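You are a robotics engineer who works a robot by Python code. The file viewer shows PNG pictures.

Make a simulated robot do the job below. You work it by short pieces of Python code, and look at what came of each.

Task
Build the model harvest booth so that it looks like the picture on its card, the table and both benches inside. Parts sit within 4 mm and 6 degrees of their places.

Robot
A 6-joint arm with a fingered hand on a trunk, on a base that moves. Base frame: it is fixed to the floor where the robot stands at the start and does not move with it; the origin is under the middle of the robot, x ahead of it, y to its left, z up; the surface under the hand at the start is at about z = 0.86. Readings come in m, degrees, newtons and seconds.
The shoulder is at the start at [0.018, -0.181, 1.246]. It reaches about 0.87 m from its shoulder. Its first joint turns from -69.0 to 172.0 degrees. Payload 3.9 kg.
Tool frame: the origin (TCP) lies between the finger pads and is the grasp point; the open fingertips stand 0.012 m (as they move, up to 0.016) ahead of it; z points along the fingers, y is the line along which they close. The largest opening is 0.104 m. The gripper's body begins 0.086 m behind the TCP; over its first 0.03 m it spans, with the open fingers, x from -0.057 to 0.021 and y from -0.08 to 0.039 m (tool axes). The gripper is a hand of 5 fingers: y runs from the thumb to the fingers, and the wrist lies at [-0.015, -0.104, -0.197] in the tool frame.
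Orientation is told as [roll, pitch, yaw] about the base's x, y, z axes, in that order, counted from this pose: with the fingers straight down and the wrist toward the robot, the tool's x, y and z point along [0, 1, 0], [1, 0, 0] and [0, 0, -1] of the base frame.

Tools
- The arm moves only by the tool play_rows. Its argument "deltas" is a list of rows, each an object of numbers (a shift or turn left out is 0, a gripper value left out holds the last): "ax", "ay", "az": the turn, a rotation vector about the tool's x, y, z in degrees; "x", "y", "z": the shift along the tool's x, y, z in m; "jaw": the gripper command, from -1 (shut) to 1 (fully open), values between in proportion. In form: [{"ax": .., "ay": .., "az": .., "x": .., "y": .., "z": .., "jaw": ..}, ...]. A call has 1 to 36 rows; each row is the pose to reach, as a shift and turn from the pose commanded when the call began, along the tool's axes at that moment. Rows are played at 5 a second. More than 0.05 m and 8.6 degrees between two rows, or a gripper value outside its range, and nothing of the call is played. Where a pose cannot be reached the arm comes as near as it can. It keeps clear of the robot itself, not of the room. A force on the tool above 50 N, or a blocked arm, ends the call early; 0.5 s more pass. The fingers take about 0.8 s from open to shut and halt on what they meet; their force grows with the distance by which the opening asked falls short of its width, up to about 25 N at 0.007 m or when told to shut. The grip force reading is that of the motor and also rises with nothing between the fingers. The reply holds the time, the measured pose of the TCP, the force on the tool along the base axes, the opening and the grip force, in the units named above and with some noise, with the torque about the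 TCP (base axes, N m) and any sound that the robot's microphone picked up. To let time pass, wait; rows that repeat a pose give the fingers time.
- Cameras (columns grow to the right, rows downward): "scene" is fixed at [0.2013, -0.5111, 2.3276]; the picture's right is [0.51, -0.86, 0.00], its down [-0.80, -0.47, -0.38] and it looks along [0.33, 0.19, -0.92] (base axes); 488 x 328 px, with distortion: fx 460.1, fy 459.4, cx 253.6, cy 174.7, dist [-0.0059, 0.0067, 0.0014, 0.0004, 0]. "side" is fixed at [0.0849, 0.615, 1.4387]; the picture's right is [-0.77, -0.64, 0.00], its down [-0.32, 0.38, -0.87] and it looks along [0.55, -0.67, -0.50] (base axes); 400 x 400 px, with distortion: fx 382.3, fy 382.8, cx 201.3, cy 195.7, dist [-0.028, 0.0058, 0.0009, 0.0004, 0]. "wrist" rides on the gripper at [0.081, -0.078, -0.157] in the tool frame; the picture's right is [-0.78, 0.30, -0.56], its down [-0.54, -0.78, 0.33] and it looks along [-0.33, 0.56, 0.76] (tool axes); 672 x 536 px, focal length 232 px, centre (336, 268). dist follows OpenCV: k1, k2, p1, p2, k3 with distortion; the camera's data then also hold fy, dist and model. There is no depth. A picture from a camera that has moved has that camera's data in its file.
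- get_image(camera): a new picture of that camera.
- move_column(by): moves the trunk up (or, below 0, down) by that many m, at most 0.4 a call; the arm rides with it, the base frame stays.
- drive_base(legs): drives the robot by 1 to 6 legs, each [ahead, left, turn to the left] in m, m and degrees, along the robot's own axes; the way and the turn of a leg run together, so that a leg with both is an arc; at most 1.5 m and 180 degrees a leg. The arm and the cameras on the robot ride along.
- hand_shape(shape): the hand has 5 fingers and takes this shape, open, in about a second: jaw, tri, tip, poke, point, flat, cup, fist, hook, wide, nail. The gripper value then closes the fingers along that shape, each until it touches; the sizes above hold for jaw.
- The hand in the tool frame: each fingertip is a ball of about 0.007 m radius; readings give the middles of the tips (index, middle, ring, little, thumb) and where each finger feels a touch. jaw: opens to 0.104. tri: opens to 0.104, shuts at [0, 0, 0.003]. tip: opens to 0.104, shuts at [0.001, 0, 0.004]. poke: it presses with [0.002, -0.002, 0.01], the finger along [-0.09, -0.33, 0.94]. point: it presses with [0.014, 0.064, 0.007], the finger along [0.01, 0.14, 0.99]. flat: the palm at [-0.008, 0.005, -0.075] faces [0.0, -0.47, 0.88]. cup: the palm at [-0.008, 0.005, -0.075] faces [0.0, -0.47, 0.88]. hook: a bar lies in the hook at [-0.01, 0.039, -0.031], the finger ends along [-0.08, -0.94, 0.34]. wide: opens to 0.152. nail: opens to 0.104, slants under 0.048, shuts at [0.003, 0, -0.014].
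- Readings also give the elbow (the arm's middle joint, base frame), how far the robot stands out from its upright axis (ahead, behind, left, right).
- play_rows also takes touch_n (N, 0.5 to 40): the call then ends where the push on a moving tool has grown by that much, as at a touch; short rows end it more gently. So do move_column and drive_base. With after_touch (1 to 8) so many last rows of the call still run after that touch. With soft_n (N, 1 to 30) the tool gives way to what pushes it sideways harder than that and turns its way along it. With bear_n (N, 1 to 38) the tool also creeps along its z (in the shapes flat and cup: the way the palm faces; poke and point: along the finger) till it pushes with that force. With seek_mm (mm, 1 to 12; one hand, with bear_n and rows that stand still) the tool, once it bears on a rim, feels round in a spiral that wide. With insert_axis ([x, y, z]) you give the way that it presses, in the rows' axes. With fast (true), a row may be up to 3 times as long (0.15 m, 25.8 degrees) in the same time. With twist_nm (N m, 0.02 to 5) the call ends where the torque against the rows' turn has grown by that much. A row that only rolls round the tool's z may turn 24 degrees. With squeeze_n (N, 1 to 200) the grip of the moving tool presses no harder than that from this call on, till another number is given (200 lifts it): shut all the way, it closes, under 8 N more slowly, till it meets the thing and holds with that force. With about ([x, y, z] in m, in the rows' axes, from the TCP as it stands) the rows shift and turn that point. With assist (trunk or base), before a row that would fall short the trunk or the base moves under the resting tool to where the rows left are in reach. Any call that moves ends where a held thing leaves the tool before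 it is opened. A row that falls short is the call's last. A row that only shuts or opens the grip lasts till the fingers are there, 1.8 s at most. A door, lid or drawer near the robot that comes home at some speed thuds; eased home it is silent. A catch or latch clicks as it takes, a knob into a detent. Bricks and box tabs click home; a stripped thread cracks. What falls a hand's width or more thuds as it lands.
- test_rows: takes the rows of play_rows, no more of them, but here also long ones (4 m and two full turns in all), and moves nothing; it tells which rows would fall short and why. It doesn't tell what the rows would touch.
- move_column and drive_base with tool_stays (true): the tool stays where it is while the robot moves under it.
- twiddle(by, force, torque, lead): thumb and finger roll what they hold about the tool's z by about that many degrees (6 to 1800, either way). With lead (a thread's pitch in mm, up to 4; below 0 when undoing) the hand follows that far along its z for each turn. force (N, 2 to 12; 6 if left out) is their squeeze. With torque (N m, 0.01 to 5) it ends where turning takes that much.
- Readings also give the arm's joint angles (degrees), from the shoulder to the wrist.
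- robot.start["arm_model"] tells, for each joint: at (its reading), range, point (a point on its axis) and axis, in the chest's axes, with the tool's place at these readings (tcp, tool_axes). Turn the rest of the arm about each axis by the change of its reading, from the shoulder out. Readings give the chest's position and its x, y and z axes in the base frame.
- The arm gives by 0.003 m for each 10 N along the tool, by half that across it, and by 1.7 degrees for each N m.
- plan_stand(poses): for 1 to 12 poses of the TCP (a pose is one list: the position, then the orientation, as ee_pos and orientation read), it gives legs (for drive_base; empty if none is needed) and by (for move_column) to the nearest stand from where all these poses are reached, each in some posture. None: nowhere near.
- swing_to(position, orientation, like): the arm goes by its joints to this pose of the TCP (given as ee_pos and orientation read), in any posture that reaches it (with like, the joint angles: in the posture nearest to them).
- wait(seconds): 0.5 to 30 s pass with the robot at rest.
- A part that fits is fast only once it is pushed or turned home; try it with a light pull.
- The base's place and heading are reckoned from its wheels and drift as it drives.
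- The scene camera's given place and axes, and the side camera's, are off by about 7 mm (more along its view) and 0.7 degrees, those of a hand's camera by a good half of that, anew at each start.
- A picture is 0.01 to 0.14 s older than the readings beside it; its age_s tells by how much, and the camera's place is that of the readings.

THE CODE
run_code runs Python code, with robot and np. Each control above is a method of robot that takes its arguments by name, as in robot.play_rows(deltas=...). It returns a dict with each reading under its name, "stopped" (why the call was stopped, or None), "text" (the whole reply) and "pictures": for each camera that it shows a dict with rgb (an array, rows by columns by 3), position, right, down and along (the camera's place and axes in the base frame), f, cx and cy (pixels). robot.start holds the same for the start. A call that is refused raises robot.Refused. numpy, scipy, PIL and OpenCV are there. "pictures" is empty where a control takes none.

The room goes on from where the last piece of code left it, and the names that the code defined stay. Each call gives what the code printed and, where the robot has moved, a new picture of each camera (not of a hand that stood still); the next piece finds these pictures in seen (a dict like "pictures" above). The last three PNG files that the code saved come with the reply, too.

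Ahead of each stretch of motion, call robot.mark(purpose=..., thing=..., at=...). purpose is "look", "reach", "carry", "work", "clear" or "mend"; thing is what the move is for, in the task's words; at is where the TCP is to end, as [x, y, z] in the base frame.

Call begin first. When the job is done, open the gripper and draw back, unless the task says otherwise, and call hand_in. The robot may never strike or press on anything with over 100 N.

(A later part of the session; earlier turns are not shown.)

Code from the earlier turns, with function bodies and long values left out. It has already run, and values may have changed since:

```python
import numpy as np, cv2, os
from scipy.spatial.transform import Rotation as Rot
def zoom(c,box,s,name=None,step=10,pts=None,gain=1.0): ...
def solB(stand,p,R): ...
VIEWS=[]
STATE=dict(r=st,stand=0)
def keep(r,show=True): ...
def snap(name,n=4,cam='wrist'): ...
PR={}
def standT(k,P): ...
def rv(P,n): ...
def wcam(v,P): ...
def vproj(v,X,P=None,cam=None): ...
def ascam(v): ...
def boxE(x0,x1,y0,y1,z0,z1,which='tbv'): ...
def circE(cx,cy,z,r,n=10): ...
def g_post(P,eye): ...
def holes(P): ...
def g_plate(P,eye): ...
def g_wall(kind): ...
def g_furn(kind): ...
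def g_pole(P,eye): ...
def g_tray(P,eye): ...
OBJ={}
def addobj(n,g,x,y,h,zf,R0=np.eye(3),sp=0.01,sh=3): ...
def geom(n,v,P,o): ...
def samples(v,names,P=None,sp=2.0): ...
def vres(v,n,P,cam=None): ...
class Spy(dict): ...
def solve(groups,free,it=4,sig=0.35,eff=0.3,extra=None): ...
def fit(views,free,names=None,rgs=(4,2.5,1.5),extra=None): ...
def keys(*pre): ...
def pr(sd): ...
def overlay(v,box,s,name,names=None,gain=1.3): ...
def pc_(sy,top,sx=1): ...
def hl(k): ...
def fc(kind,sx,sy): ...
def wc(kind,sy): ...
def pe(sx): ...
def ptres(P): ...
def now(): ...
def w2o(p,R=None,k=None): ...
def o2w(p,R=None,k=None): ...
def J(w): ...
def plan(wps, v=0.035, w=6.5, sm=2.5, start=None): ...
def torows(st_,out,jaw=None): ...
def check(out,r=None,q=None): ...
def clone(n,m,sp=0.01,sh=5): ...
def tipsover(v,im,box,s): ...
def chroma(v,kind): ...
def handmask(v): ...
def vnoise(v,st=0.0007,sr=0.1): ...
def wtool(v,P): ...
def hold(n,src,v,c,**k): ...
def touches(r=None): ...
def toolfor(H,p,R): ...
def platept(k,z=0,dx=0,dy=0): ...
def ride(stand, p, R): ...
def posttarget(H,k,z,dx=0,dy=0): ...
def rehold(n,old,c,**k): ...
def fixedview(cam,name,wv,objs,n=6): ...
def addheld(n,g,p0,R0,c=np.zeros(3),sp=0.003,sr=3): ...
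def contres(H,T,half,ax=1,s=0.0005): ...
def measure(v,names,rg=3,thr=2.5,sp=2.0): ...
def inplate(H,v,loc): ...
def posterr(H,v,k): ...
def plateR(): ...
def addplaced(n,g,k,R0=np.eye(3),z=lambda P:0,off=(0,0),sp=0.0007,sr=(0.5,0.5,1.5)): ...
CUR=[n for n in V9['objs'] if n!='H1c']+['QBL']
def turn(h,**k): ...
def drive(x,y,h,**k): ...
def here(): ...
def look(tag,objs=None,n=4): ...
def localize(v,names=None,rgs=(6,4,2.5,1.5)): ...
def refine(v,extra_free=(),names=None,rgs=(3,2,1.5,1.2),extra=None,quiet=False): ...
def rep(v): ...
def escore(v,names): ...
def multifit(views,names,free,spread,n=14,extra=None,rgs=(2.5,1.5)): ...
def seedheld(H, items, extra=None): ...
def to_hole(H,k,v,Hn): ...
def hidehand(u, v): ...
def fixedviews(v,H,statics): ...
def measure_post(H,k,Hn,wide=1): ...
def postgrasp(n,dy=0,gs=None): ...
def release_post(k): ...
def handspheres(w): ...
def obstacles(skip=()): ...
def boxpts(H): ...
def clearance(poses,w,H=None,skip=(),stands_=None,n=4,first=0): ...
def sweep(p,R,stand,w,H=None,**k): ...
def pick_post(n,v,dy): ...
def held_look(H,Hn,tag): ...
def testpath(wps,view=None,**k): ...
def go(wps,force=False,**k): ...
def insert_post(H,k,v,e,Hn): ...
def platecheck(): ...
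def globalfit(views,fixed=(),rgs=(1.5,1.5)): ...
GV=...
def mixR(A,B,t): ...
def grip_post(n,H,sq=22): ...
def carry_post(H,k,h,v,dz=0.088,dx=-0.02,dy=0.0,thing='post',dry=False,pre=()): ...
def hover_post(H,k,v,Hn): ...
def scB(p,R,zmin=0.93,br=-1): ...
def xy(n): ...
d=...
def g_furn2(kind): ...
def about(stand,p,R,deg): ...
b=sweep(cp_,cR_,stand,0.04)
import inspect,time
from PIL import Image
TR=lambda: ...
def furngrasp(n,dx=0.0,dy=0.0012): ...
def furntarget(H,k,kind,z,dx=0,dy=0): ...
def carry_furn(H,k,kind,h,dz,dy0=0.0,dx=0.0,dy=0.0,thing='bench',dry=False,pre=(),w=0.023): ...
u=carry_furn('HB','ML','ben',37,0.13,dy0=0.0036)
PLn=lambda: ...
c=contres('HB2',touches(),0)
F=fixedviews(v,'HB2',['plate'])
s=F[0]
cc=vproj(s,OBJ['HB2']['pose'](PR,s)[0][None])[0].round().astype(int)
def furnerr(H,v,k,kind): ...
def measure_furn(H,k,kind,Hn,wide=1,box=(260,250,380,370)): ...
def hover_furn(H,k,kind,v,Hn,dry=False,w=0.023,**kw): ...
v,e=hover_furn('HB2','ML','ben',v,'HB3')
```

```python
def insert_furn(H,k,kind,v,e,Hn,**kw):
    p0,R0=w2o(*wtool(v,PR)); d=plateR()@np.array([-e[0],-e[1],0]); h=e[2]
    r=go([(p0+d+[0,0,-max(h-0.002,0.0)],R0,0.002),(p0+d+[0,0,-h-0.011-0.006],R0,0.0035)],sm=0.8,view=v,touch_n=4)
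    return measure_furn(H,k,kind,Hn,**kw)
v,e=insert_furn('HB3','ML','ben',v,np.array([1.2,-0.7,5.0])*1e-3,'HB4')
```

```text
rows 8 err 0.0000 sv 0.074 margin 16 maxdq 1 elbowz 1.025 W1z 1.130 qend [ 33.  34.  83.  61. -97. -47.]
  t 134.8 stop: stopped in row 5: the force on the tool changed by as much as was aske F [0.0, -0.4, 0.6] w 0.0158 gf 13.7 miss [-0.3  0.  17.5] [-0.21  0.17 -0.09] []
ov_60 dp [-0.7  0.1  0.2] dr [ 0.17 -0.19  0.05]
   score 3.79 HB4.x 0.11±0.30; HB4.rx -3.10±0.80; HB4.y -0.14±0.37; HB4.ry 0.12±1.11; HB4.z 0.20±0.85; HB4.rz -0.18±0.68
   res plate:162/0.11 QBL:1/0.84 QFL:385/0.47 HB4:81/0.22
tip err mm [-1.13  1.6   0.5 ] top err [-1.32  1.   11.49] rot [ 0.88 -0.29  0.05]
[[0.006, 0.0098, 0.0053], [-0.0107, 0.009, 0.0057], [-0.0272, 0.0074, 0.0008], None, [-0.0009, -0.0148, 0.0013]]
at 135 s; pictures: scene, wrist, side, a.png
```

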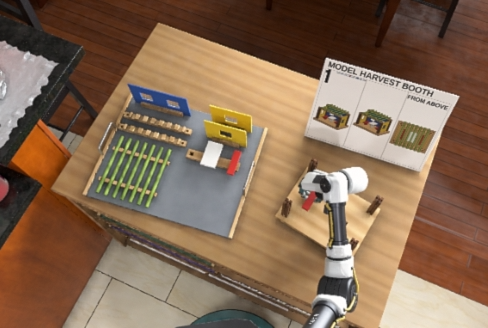

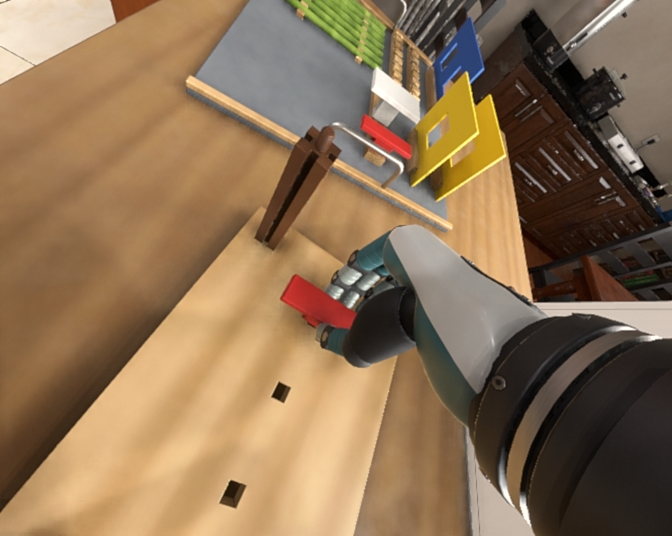

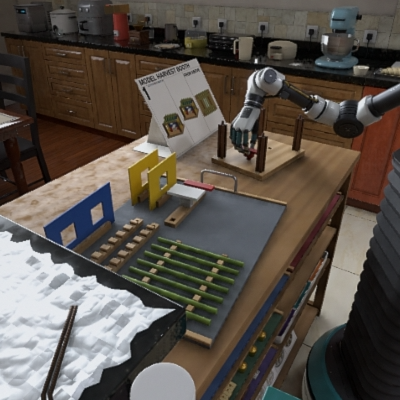

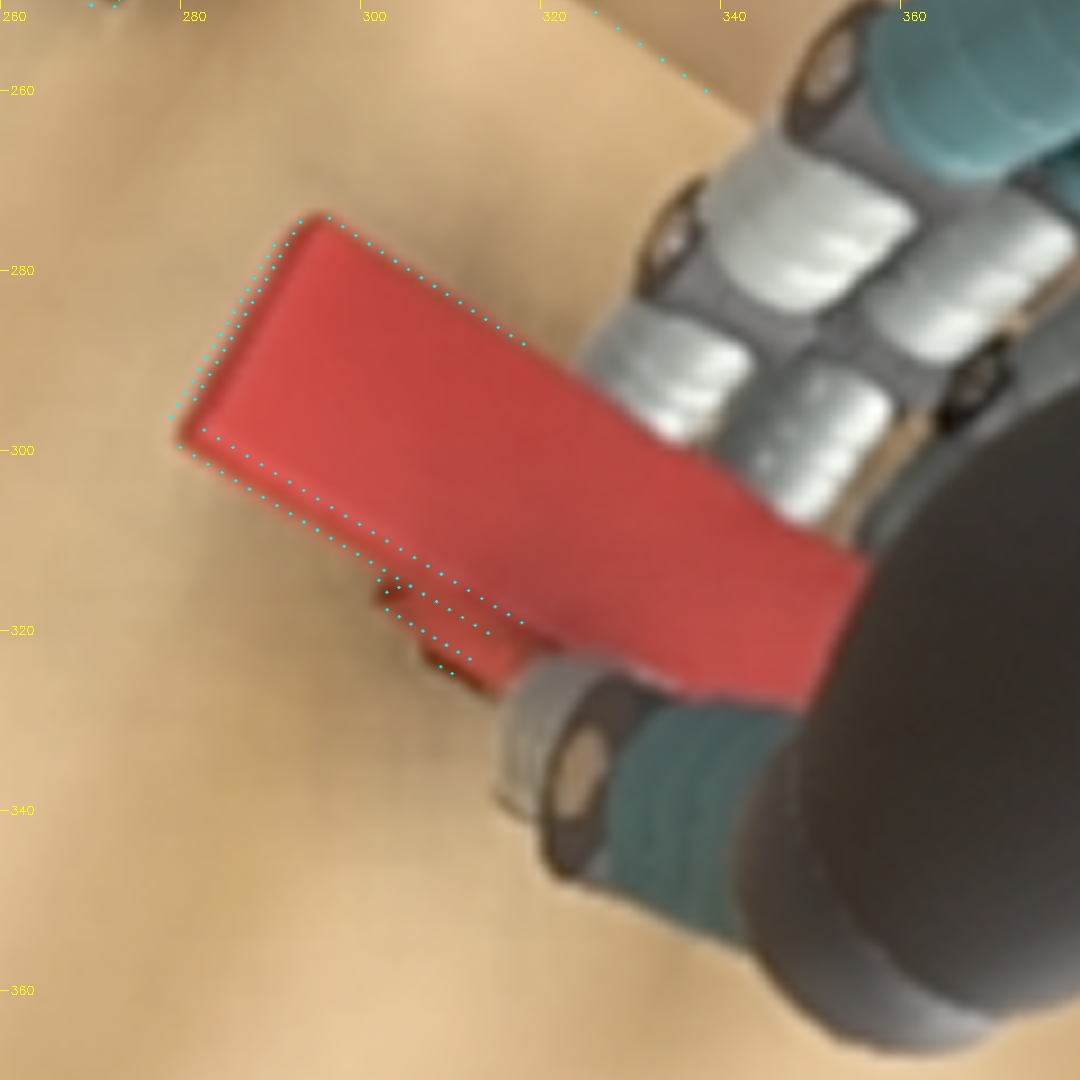

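```python
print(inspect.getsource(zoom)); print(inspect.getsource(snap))
w=look('rim',CUR+['HB4'],n=16); refine(w,names=['plate']+[n for n in CUR if n[0]=='Q'],quiet=True)
def wire(v,E,box,s,name=None,gain=1.6,im=None,col=(0,255,255)):
    im=zoom(v,box,s,step=10,gain=gain) if im is None else im
    for a,b in E:
        U=vproj(v,np.array([a,b])); U=((U-box[:2])*s*16).round().astype(int); cv2.line(im,tuple(U[0]),tuple(U[1]),col,1,cv2.LINE_AA,4)
    if name: Image.fromarray(im).save(name)
    return im
def holeE(k,w=0.006): 
    c=[platept(k,0,a*w,b*w) for a,b in((1,1),(1,-1),(-1,-1),(-1,1))]; return [(c[i],c[(i+1)%4]) for i in range(4)]
def objE(H,v,E):
    p,R=OBJ[H]['pose'](PR,v); return [(p+R@np.array(a),p+R@np.array(b)) for a,b in E]
box=(292,302,328,338); H_=PR['ben.H']
ten=boxE(-.0057,.0057,-.0057,.0057,-H_-0.011,-H_,'bv'); ped=boxE(-PR['ben.pl']/2,PR['ben.pl']/2,-PR['ben.pw']/2,PR['ben.pw']/2,-H_,-0.0076,'bv')
a=wire(w,holeE('ML'),box,16); a=wire(w,objE('HB4',w,ten),box,16,im=a,col=(255,255,0)); a=wire(w,objE('HB4',w,ped),box,16,im=a,col=(0,255,0))
b=zoom(w,box,16,step=10,gain=1.6); c=zoom(u,box,16,step=10,gain=1.6); d=zoom(VIEWS['ov_59'],box,16,step=10,gain=1.6)
Image.fromarray(np.r_[np.c_['1',a,b],np.c_['1',c,d]] if False else np.vstack([np.hstack([a,b]),np.hstack([c,d])])).save('a.png')
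print({k:round(PR[k]*1e3,2) for k in PR if k[:4] in('ben.','tab.')})
```

```text
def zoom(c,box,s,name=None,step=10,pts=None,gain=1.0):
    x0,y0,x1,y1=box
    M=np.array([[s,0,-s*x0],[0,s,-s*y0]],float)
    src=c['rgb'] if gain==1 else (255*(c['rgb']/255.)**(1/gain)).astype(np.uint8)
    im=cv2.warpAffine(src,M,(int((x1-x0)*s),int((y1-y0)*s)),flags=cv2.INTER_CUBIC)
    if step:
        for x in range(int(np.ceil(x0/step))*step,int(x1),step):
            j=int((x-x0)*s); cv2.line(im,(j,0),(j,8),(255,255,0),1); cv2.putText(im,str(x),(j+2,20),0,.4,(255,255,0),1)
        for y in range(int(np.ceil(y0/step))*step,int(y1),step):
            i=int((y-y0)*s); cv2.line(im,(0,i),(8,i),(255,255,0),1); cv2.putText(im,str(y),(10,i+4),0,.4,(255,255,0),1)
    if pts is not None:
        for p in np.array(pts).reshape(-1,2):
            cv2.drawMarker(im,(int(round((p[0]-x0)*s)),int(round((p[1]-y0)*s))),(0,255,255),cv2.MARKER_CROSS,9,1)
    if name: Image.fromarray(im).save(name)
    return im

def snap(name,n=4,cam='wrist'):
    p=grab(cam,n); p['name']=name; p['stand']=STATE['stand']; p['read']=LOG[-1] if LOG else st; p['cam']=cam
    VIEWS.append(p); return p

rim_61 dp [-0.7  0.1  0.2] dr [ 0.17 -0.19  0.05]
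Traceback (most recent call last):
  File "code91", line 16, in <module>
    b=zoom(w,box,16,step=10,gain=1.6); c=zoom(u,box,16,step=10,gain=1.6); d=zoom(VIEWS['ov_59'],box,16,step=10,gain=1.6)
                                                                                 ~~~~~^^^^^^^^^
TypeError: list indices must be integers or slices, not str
at 135 s; pictures: none, as the robot has not moved
```

```python
VN=lambda n:[x for x in VIEWS if x['name']==n][0]
d=zoom(VN('ov_59'),box,16,step=10,gain=1.6)
Image.fromarray(np.vstack([np.hstack([a,b]),np.hstack([c,d])])).save('a.png')
print({k:round(PR[k]*1e3,2) for k in PR if k[:4] in('ben.','tab.')})
F=fixedviews(w,'HB4',['plate'])
for s,nm in zip(F,'bc'):
    cc=vproj(s,platept('ML',0.01)[None])[0].round().astype(int); bx=(cc[0]-16,cc[1]-16,cc[0]+16,cc[1]+16)
    a1=wire(s,holeE('ML'),bx,18); a1=wire(s,objE('HB4',s,ten),bx,18,im=a1,col=(255,255,0))
    Image.fromarray(np.hstack([a1,zoom(s,bx,18,gain=1.6)])).save(nm+'.png')
```

```text
{'tab.L': np.float64(89.82), 'tab.W': np.float64(51.79), 'tab.t': np.float64(7.83), 'tab.H': np.float64(46.01), 'ben.L': np.float64(88.92), 'ben.W': np.float64(22.83), 'ben.t': np.float64(7.61), 'ben.H': np.float64(27.48), 'tab.pl': np.float64(31.68), 'tab.pw': np.float64(18.43), 'ben.pl': np.float64(31.62), 'ben.pw': np.float64(17.09)}
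at 135 s; pictures: a.png, b.png, c.png
```

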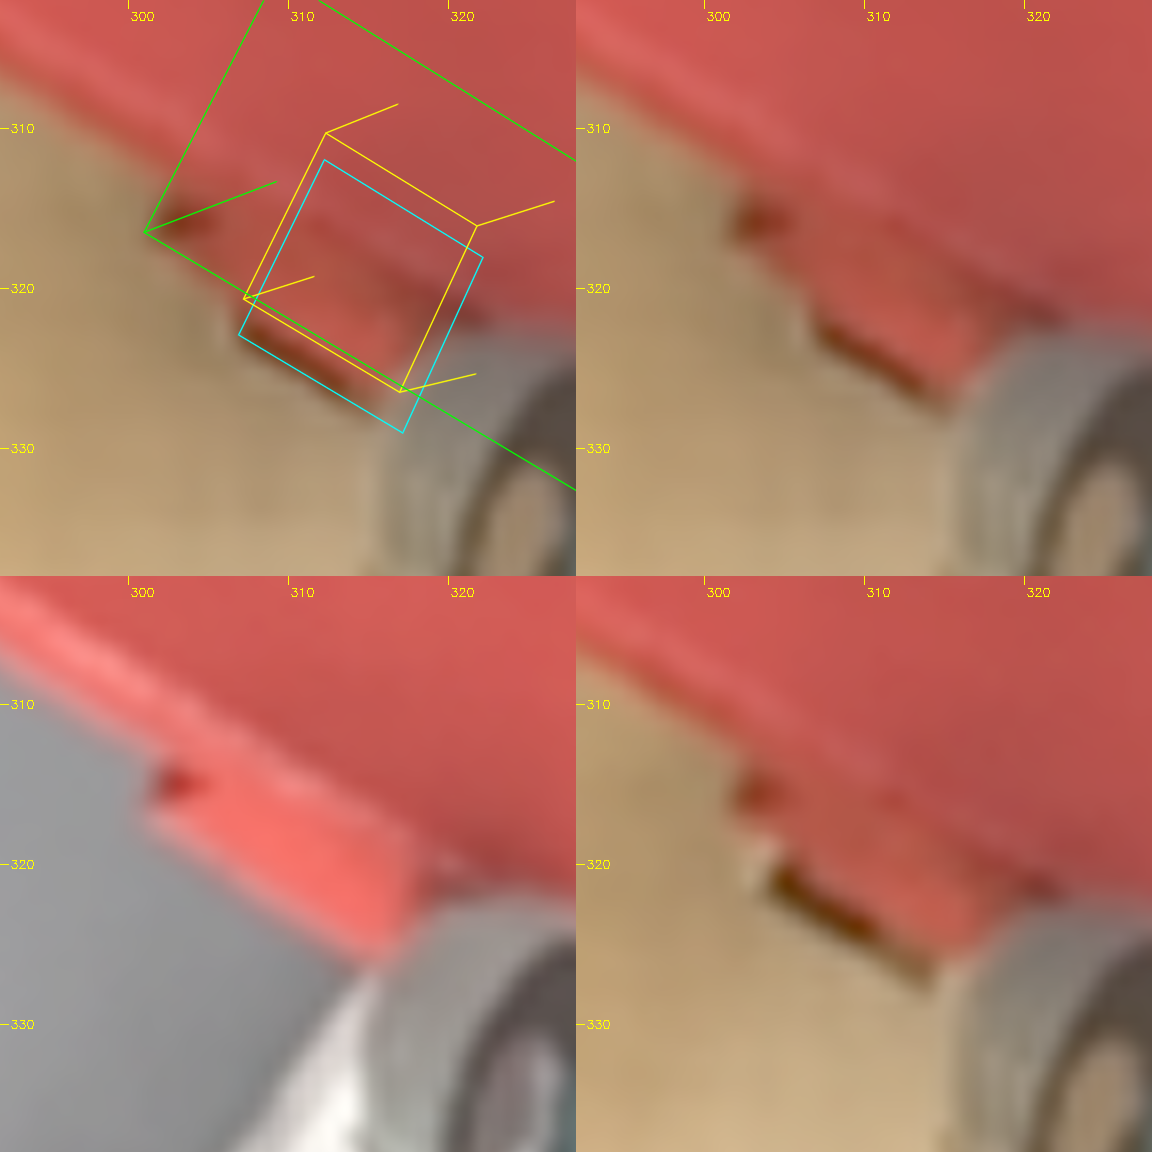

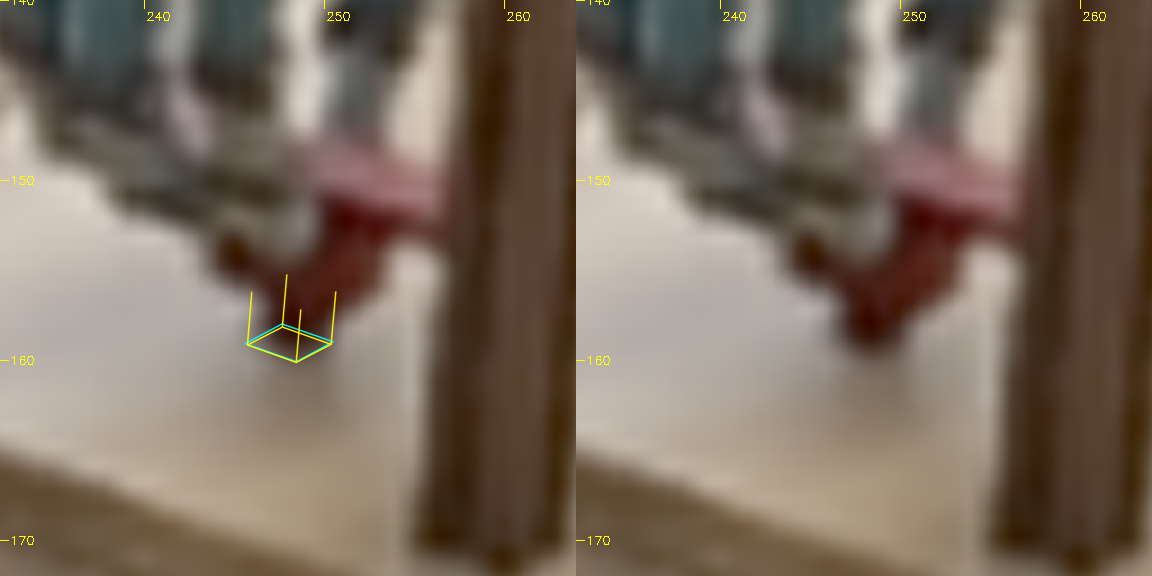

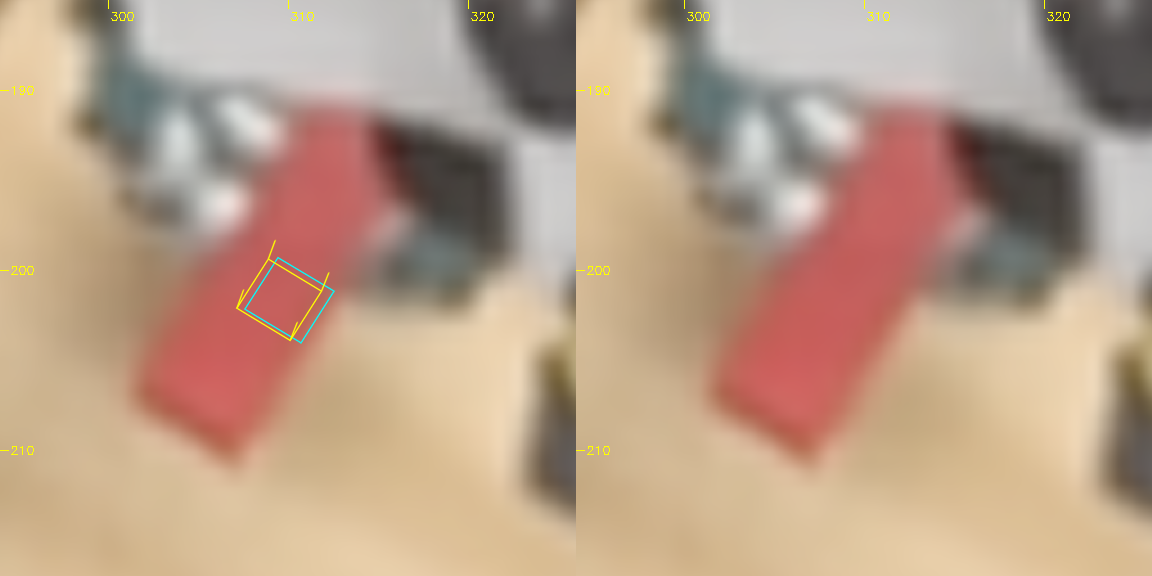

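```python
def nudge(dx,dy,dz=0.0,v=None,rot=None):
    p0,R0=now(); d=plateR()@np.array([dx,dy,dz])*1e-3; t=R0.T@d
    row=dict(x=float(t[0]),y=float(t[1]),z=float(t[2]))
    if rot is not None:
        a=R0.T@plateR()@np.array(rot,float); row.update(ax=float(a[0]),ay=float(a[1]),az=float(a[2]))
    r=keep(robot.play_rows(deltas=[row]),False); STATE['pred']=None; print('  t',r['clock'],r['stopped'],r['ft_force']); return r
nudge(0.9,-1.3,0.3)
v,e=measure_furn('HB4','ML','ben','HB5')
a=wire(v,holeE('ML'),box,16); a=wire(v,objE('HB5',v,ten),box,16,im=a,col=(255,255,0)); a=wire(v,objE('HB5',v,ped),box,16,im=a,col=(0,255,0))
Image.fromarray(np.hstack([a,zoom(v,box,16,gain=1.6)])).save('a.png')
```

```text
  t 135.4 None [0.1, -0.5, 0.9]
ov_64 dp [-0.4  1.4 -1.3] dr [ 0.21 -0.16 -0.08]
   score 3.72 HB5.x -0.06±0.30; HB5.rx 0.06±0.78; HB5.y -0.17±0.37; HB5.ry -0.46±1.04; HB5.z -0.14±0.84; HB5.rz 0.40±0.70
   res plate:157/0.11 QBL:2/0.51 QFL:379/0.50 QFR:1/1.37 HB5:81/0.20
tip err mm [-0.47 -0.34  0.48] top err [-0.98 -0.92 11.47] rot [ 0.87 -0.75 -0.27]
[[0.006, 0.0103, 0.0051], [-0.0114, 0.0088, 0.0048], [-0.0272, 0.008, 0.0013], None, [-0.0007, -0.0156, 0.0024]]
at 135 s; pictures: scene, wrist, side, a.png
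```

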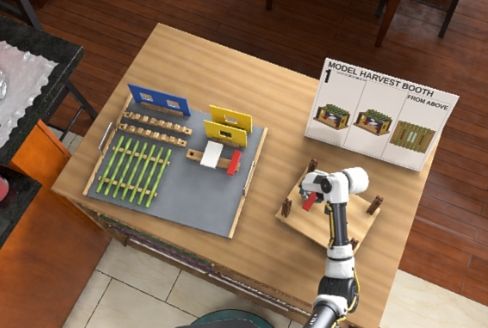

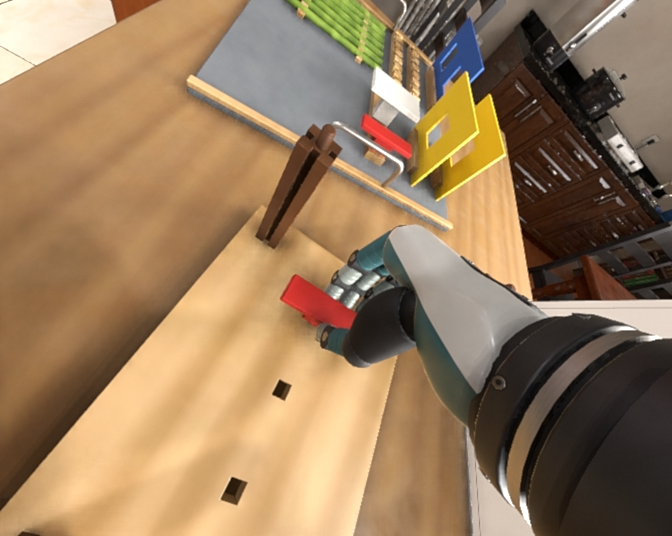

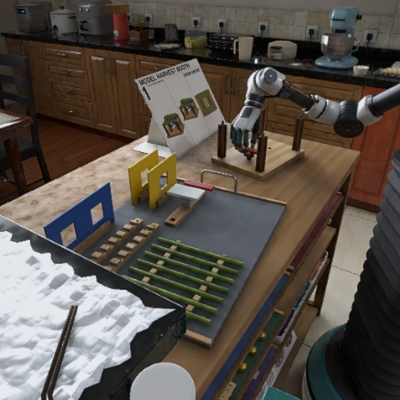

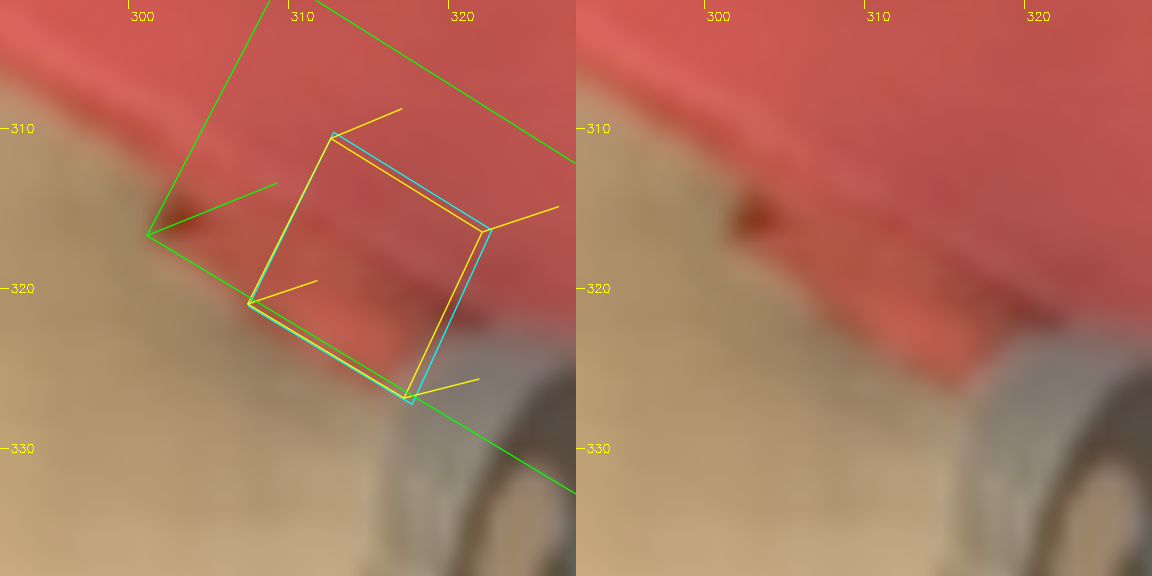

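```python
def sink(dx,dy,depth,touch=4,step=0.003,first=0.0):
    p0,R0=now(); d=plateR()@np.array([dx,dy,0])*1e-3; rows=[]
    for z in np.r_[first,np.arange(first+step,depth+step/2,step)]:
        t=R0.T@(d+[0,0,-z]); rows.append(dict(x=float(t[0]),y=float(t[1]),z=float(t[2])))
    r=keep(robot.play_rows(deltas=rows,touch_n=touch),False); STATE['pred']=None; print('  t',r['clock'],(r['stopped'] or '')[:60],r['ft_force'],'dz',round((now()[0]-p0)[2]*1e3,1)); return r
sink(0.5,0.4,0.018,first=0.0005)
v,e=measure_furn('HB5','ML','ben','HB6')
```

```text
t 137.3 stopped in row 7: the force on the tool changed by as much a [0.1, 0.2, 0.3] dz -11.5
ov_65 dp [-0.3 -0.5 -0.6] dr [ 0.12 -0.14  0.02]
   score 3.88 HB6.x -0.04±0.33; HB6.rx -3.85±1.12; HB6.y 0.48±0.42; HB6.ry -1.83±1.84; HB6.z -0.09±1.00; HB6.rz 0.25±0.79
   res plate:161/0.14 QBL:23/0.42 QFL:400/0.46 HB6:76/0.20
tip err mm [  1.46   3.11 -10.14] top err [-0.19 -0.06  0.7 ] rot [ 4.74 -2.43 -0.7 ]
[[0.006, 0.0105, 0.005], [-0.0109, 0.0088, 0.0046], [-0.027, 0.0076, -0.0003], None, [-0.0005, -0.0148, 0.0015]]
at 137 s; pictures: scene, wrist, side, a.png
```

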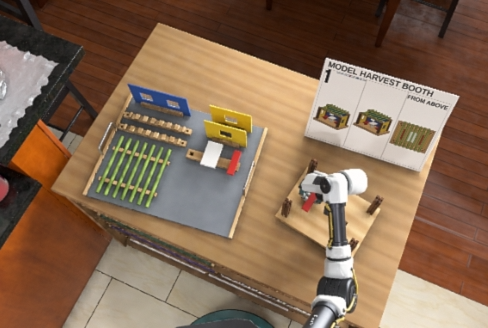

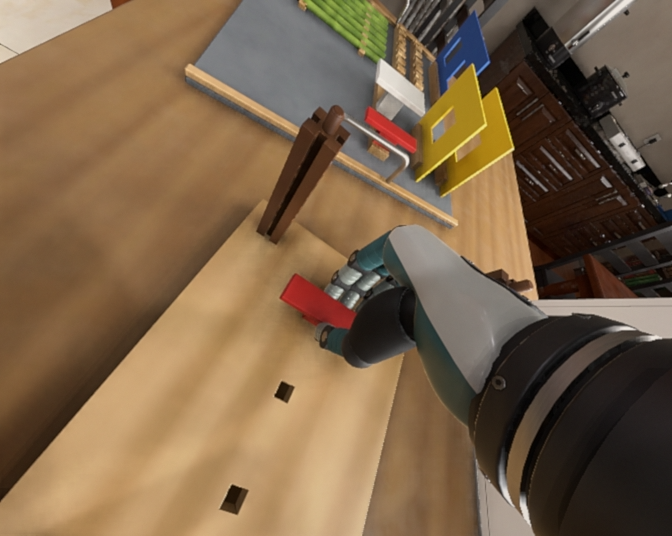

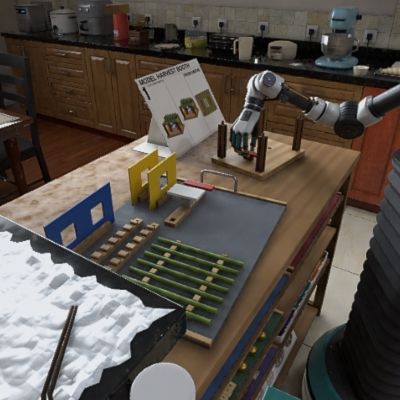

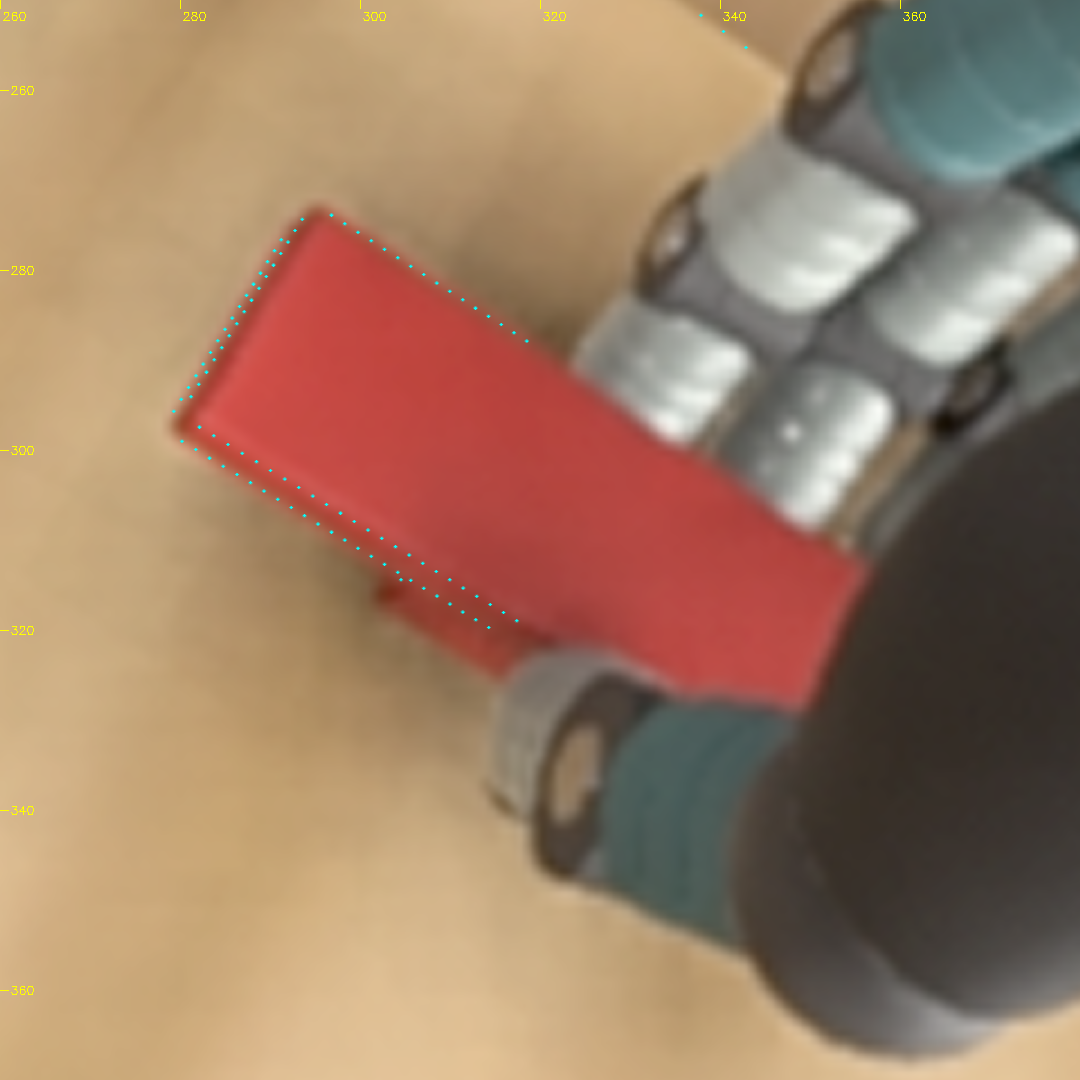

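```python
p0,R0=now(); clearance([(p0,R0)],0.039,skip=('plate',),n=3)
g,gR=furngrasp('B2')
for h in (50,54,58,62,66):
    s=(*here(),h); print(h,solB(s,g,gR),'\n    ',solB(s,g+[-0.05,-0.02,0.12],gR))
h=57; s=(*here(),h); cp_,cR_=ride(s,g+[-0.055,-0.025,0.125],gR); print(cp_,p0)
wps=[(p0+[0,0,0.03],R0,0.02),(cp_,cR_)]
st_,out=plan(wps); clearance(out,0.039,skip=('plate',)); sweep(cp_,cR_,s,0.039); testpath(wps)
```

```text
clear: hand-QBL 11mm@0, hand-tabletop 30mm@0, hand-QFL 51mm@0
50 (array([ 54.0421,  15.0241,   0.    ,  54.3358,  42.5939, -89.4934, -56.3894]), np.float64(0.055655698251259204), np.float64(25.50662789063888)) 
     (array([  50.6572,   16.7448,    0.    ,   84.4477,   47.6695, -108.4365,  -37.021 ]), np.float64(0.0883860300411179), np.float64(6.56351050814952))
54 (array([ 49.3236,  20.5961,   0.    ,  61.0886,  46.7908, -90.2855, -52.8567]), np.float64(0.06313544298223706), np.float64(24.71447872696467)) 
     (array([  46.9849,   23.8742,    0.    ,   88.9594,   53.3073, -106.9514,  -32.9973]), np.float64(0.08421572449109796), np.float64(8.048627339182062))
58 (array([ 44.4332,  26.6859,   0.    ,  66.895 ,  51.7159, -89.8725, -49.2582]), np.float64(0.06750631531061443), np.float64(25.127533923906782)) 
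     (array([  42.6236,   31.9668,    0.    ,   93.117 ,   59.6909, -103.93  ,  -28.8484]), np.float64(0.07769743747538314), np.float64(11.069966218448826))
62 (array([ 39.0517,  33.3917,   0.    ,  71.9701,  57.4009, -88.1028, -45.608 ]), np.float64(0.06873122435101804), np.float64(26.897210976479457)) 
     (array([ 37.172 ,  41.3577,   0.    ,  96.88  ,  66.8819, -98.8126, -24.7821]), np.float64(0.06855497076015087), np.float64(16.187430548902768))
66 (array([ 32.8148,  40.859 ,   0.    ,  76.4239,  63.9371, -84.6883, -41.9934]), np.float64(0.06658934401649269), np.float64(30.311735275141118)) 
     (array([ 29.8218,  52.7548,   0.    , 100.2147,  75.2226, -90.5637, -21.0894]), np.float64(0.05564841033301985), np.float64(24.4363198821639))
[ 0.7167 -0.3691  1.0334] [ 0.7213 -0.4263  0.9074]
   clear: hand-QBL 11mm@0, hand-tabletop 34mm@0, hand-QFL 51mm@3, arm-QFR 60mm@0
   base gap 0.034   clear: hand-QFL 53mm@4, hand-QBL 53mm@0, arm-QFR 81mm@4, arm-QFL 84mm@24
rows 7 err 0.0001 sv 0.074 margin 10 maxdq 4 elbowz 1.029 W1z 1.142 qend [  44.   31.   94.   59. -105.  -29.]
   test: every row is in reach
at 137 s; pictures: scene, wrist, side
```

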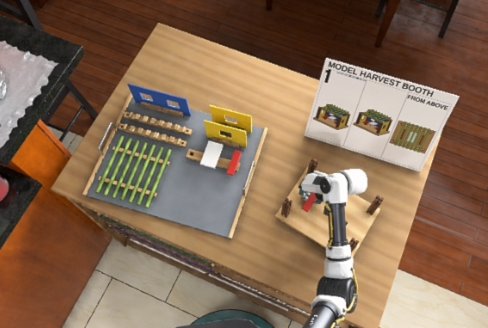

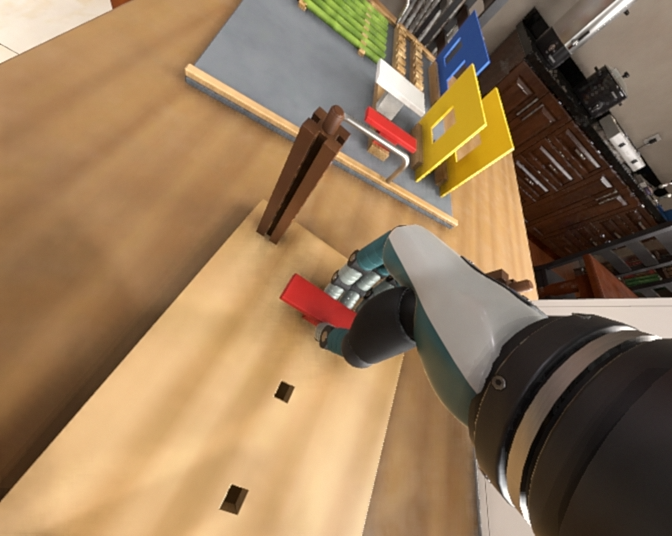

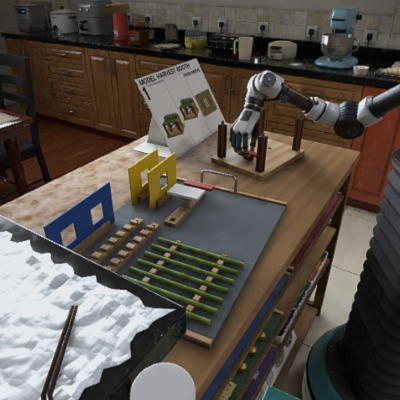

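```python
h=58; s=(*here(),h); cp_,cR_=ride(s,g+[-0.055,-0.025,0.125],gR)
robot.mark(purpose='clear',thing='left bench',at=cp_.tolist())
keep(robot.play_rows(deltas=[dict(jaw=J(0.039))]),False); STATE['pred']=None; print(touches(),STATE['r']['gripper_width'])
r=go([(p0+[-0.001,0,0.03],R0,0.02),(p0+[-0.004,0.004,0.06],R0),(cp_,cR_)])
addplaced('QB1',OBJ['B1']['g'],'ML',z=lambda P:P['ben.H']); CUR.append('QB1')
v=look('up'); refine(v,names=['plate','QFL','QFR','QBL','QBR'],quiet=True)
multifit([v],['QB1'],keys('QB1'),dict(x=.0005,y=.0005,z=.0003,rx=.5,ry=.5,rz=1),n=4); rep(v); GV.append(v)
overlay(v,(130,220,400,490),4,'a.png')
robot.mark(purpose='reach',thing='right bench',at=g.tolist())
turn(h); v=look('preB2'); localize(v,[n for n in CUR if n[0] in 'YT' or n in('tray','BW','plate')])
refine(v,extra_free=['B2.x','B2.y','B2.h'],names=TR()+['plate']); overlay(v,(180,280,450,536),4,'b.png')
```

```text
[None, None, None, None, None] 0.0388
rows 7 err 0.0001 sv 0.074 margin 11 maxdq 5 elbowz 1.029 W1z 1.142 qend [  42.   33.   95.   61. -104.  -27.]
  t 140.2 stop:  F [-0.6, 0.5, -0.2] w 0.0389 gf 0.1 miss [ 0.2  0.1 -1.7] [-0.3   0.36 -0.01] []
up_66 dp [ 0.4 -1.4 -0. ] dr [ 0.05 -0.05 -0.03]
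   score 4.28 QB1.x -0.61±0.28; QB1.y 0.24±0.11; QB1.z -0.01±0.38; QB1.rx -0.02±0.49; QB1.ry 0.07±0.47; QB1.rz -0.04±0.23
   res plate:160/0.10 QFL:78/0.61 QBL:7/0.60 QB1:134/0.28
stopped: None | clock=141.5 ee_pos=[0.6549, -0.1673, 1.0322] orient=[2.3, 0.4, 102.9] ft_for=[0.1, 0.4, 0.4] torque=[-0.01, 0.0, 0.01] grippe=0.0389 grasp_=0.0 joint=[42.4, 32.9, 0.0, 95.2, 61.0, -105.2, -27.0] robot=[0.0915, -0.4451, 57.6]
st12.x -0.63±1.05; st12.y 12.06±1.02; st12.h 1.26±0.10; v_preB2_67.z -1.11±0.19
   res plate:30/0.22 YN:77/0.70 YF:58/0.71 BW:77/0.52 TB:76/0.64 tray:297/0.37
preB2_67 dp [-0.   0.  -1.2] dr [ 0.1   0.05 -0.  ]
B2.x 706.08±0.56; B2.y -131.14±0.60; B2.h 13.65±1.21
   res YN:72/0.71 YF:56/0.68 BW:75/0.52 TB:59/0.16 B2:38/0.17 tray:284/0.33 plate:30/0.22
at 142 s; pictures: scene, wrist, side, a.png, b.png
```

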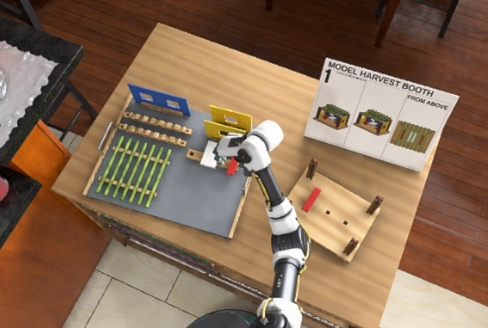

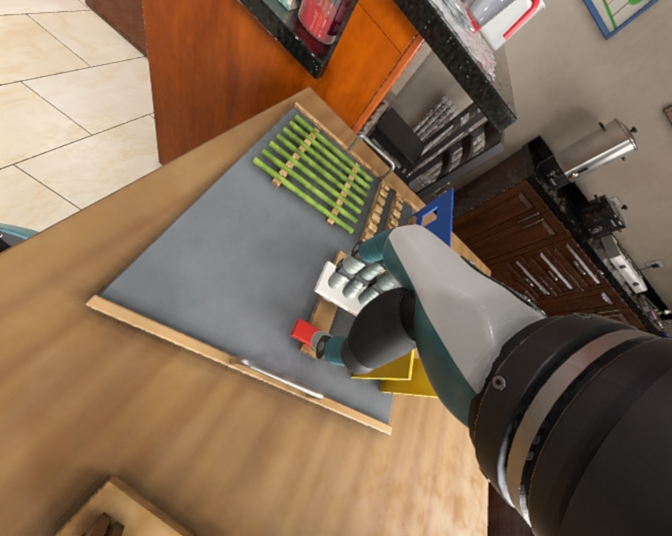

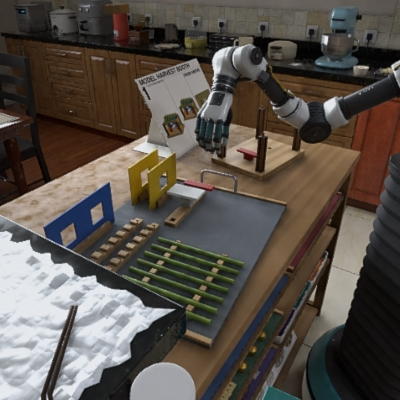

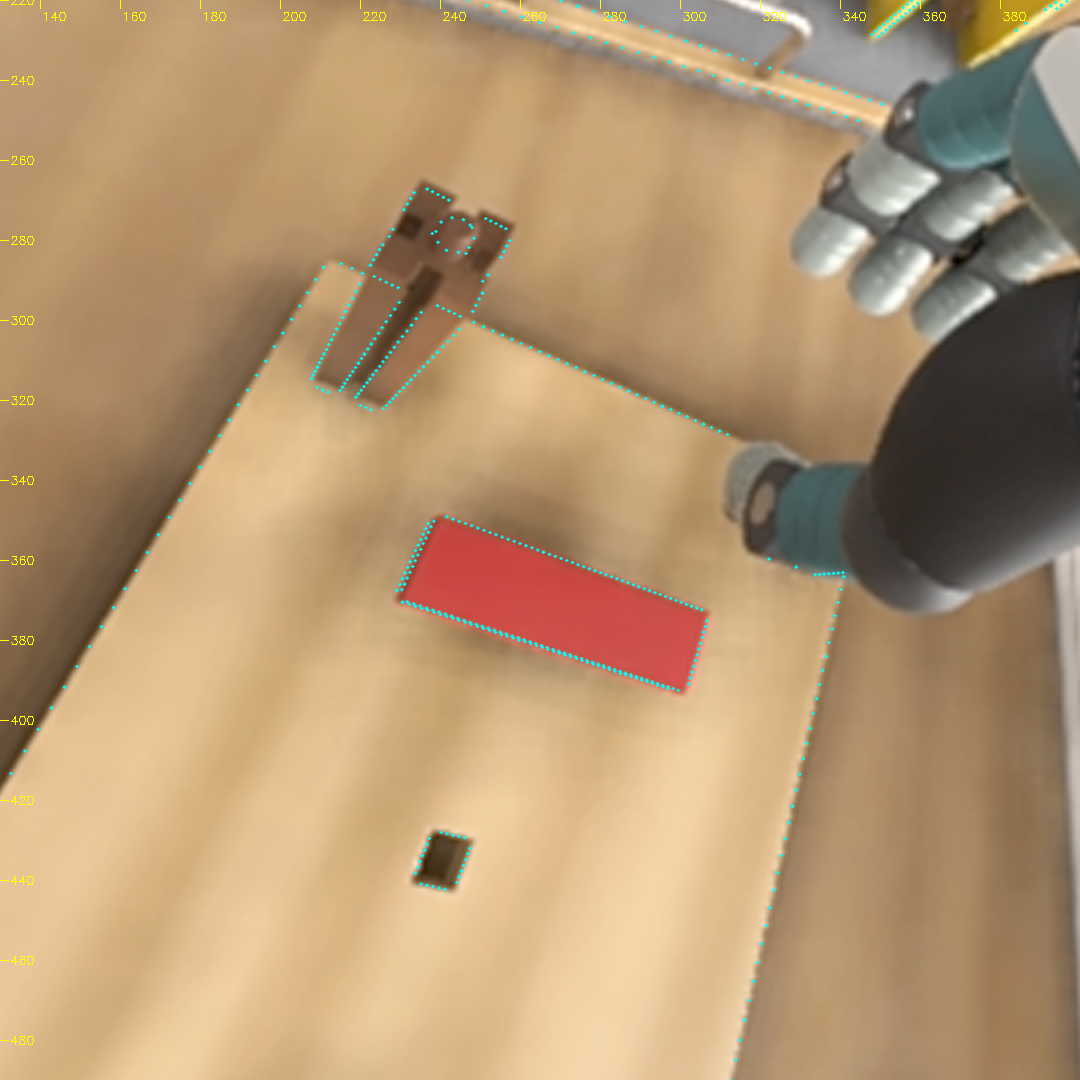

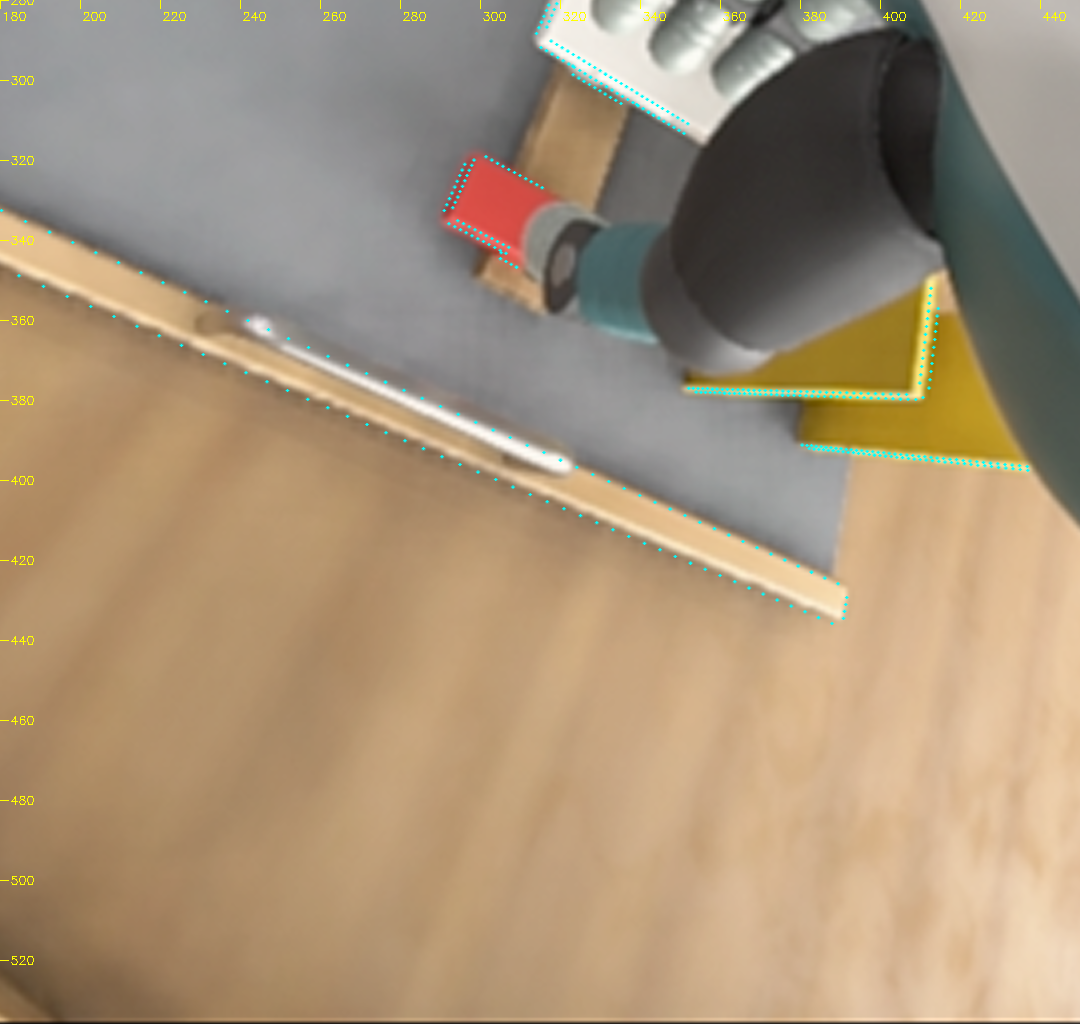

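```python
g,gR=furngrasp('B2')
wps=[(g+[-0.006,-0.004,0.06],gR),(g+[0,0,0.029],gR,0.02)]
testpath(wps+[(g,gR)],view=v)
st_,out=plan(wps+[(g,gR)]); clearance(out,0.039,skip=('B2',),n=6); clearance([(g,gR)],0.039,skip=('B2',),n=6);clearance([(g,gR)],0.035,skip=('B2',),n=6)
print({k:round(PR[k],4) for k in PR if k[:2] in('YN','YF','BW')})
```

```text
rows 7 err 0.0001 sv 0.068 margin 11 maxdq 7 elbowz 1.048 W1z 1.135 qend [ 44.  27.  68.  52. -90. -49.]
   test: every row is in reach
   clear: hand-TB 6mm@6, hand-handleR 16mm@6, hand-YN 21mm@6, hand-tray 28mm@6, hand-tabletop 33mm@6, arm-QFL 58mm@6
   clear: hand-TB 6mm@0, hand-handleR 16mm@0, hand-YN 21mm@0, hand-tray 28mm@0, hand-tabletop 33mm@0, arm-QFL 58mm@0
   clear: hand-TB 7mm@0, hand-handleR 17mm@0, hand-YN 21mm@0, hand-tray 28mm@0, hand-tabletop 33mm@0, arm-QFL 58mm@0
{'YN.x': np.float64(0.7745), 'YN.y': np.float64(-0.0576), 'YN.h': np.float64(14.1816), 'YF.x': np.float64(0.8326), 'YF.y': np.float64(-0.0433), 'YF.h': np.float64(13.9941), 'BW.x': np.float64(0.7701), 'BW.y': np.float64(0.2147), 'BW.h': np.float64(13.8568)}
at 142 s; pictures: scene, wrist, side
```

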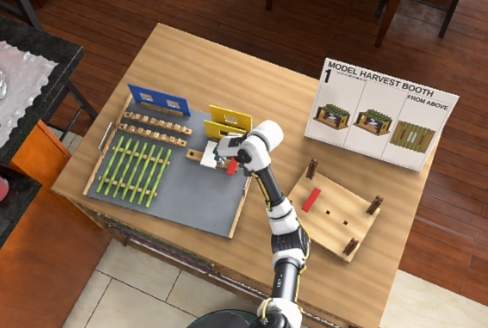

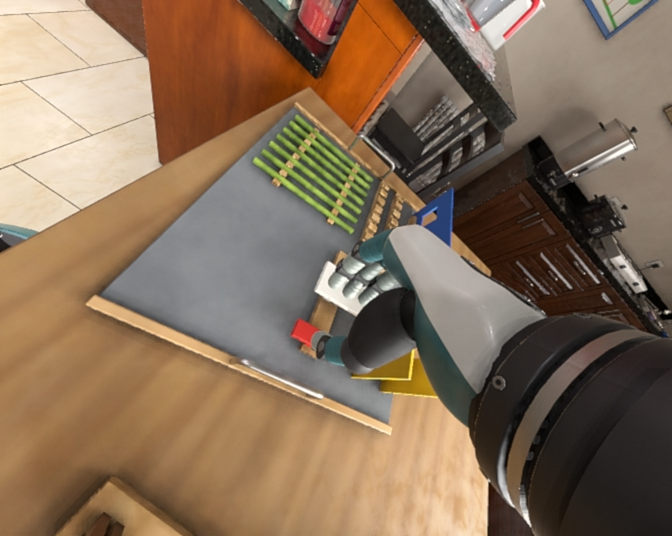

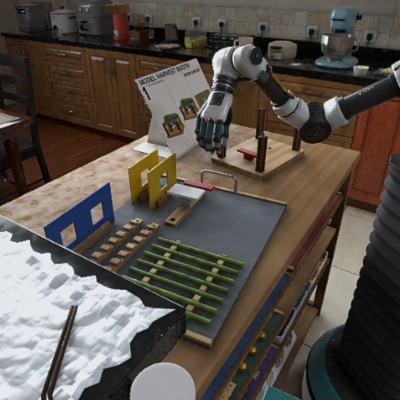

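```python
r=go(wps,view=v,jaw=[(0,J(0.039)),(0.6,J(0.0355)),(2,J(0.0355))])
v=look('hov'); refine(v,names=[n for n in TR() if n!='B2'],rgs=(4,3,2,1.5)); 
refine(v,extra_free=['B2.x','B2.y','B2.h'],names=TR())
p,R=wtool(v,PR); a,B=OBJ['B2']['pose'](PR); print('bench in tool',(R.T@(a-p)*1e3).round(1)); print(np.array(r['fingertips']))
overlay(v,(240,220,420,400),6,'a.png')
```

```text
rows 7 err 0.0000 sv 0.070 margin 11 maxdq 6 elbowz 1.054 W1z 1.162 qend [ 45.  28.  70.  53. -93. -46.]
  t 143.4 stop:  F [-0.3, 1.1, -0.2] w 0.0368 gf 0.1 miss [ 1.6 -0.1  1.6] [-0.26 -0.18 -0.02] []
hov_68 dp [-1.7 -1.6  1.2] dr [-0.08  0.09 -0.08]
   res YN:68/0.76 YF:64/0.56 BW:134/0.32 TB:105/0.21 tray:259/0.21
hov_68 dp [-1.8 -1.7  1.2] dr [-0.08  0.08 -0.09]
B2.x 705.46±0.36; B2.y -131.83±0.15; B2.h 13.74±0.22
   res YN:64/0.75 YF:63/0.45 BW:128/0.30 TB:97/0.19 B2:117/0.58 tray:254/0.20
bench in tool [-0.9  0.2 31.1]
[[ 0.0056  0.025   0.0042]
 [-0.0104  0.0255  0.0045]
 [-0.0275  0.0246 -0.0009]
 [-0.0429  0.0286 -0.0114]
 [ 0.0003 -0.0256  0.0029]]
at 143 s; pictures: scene, wrist, side, a.png
```

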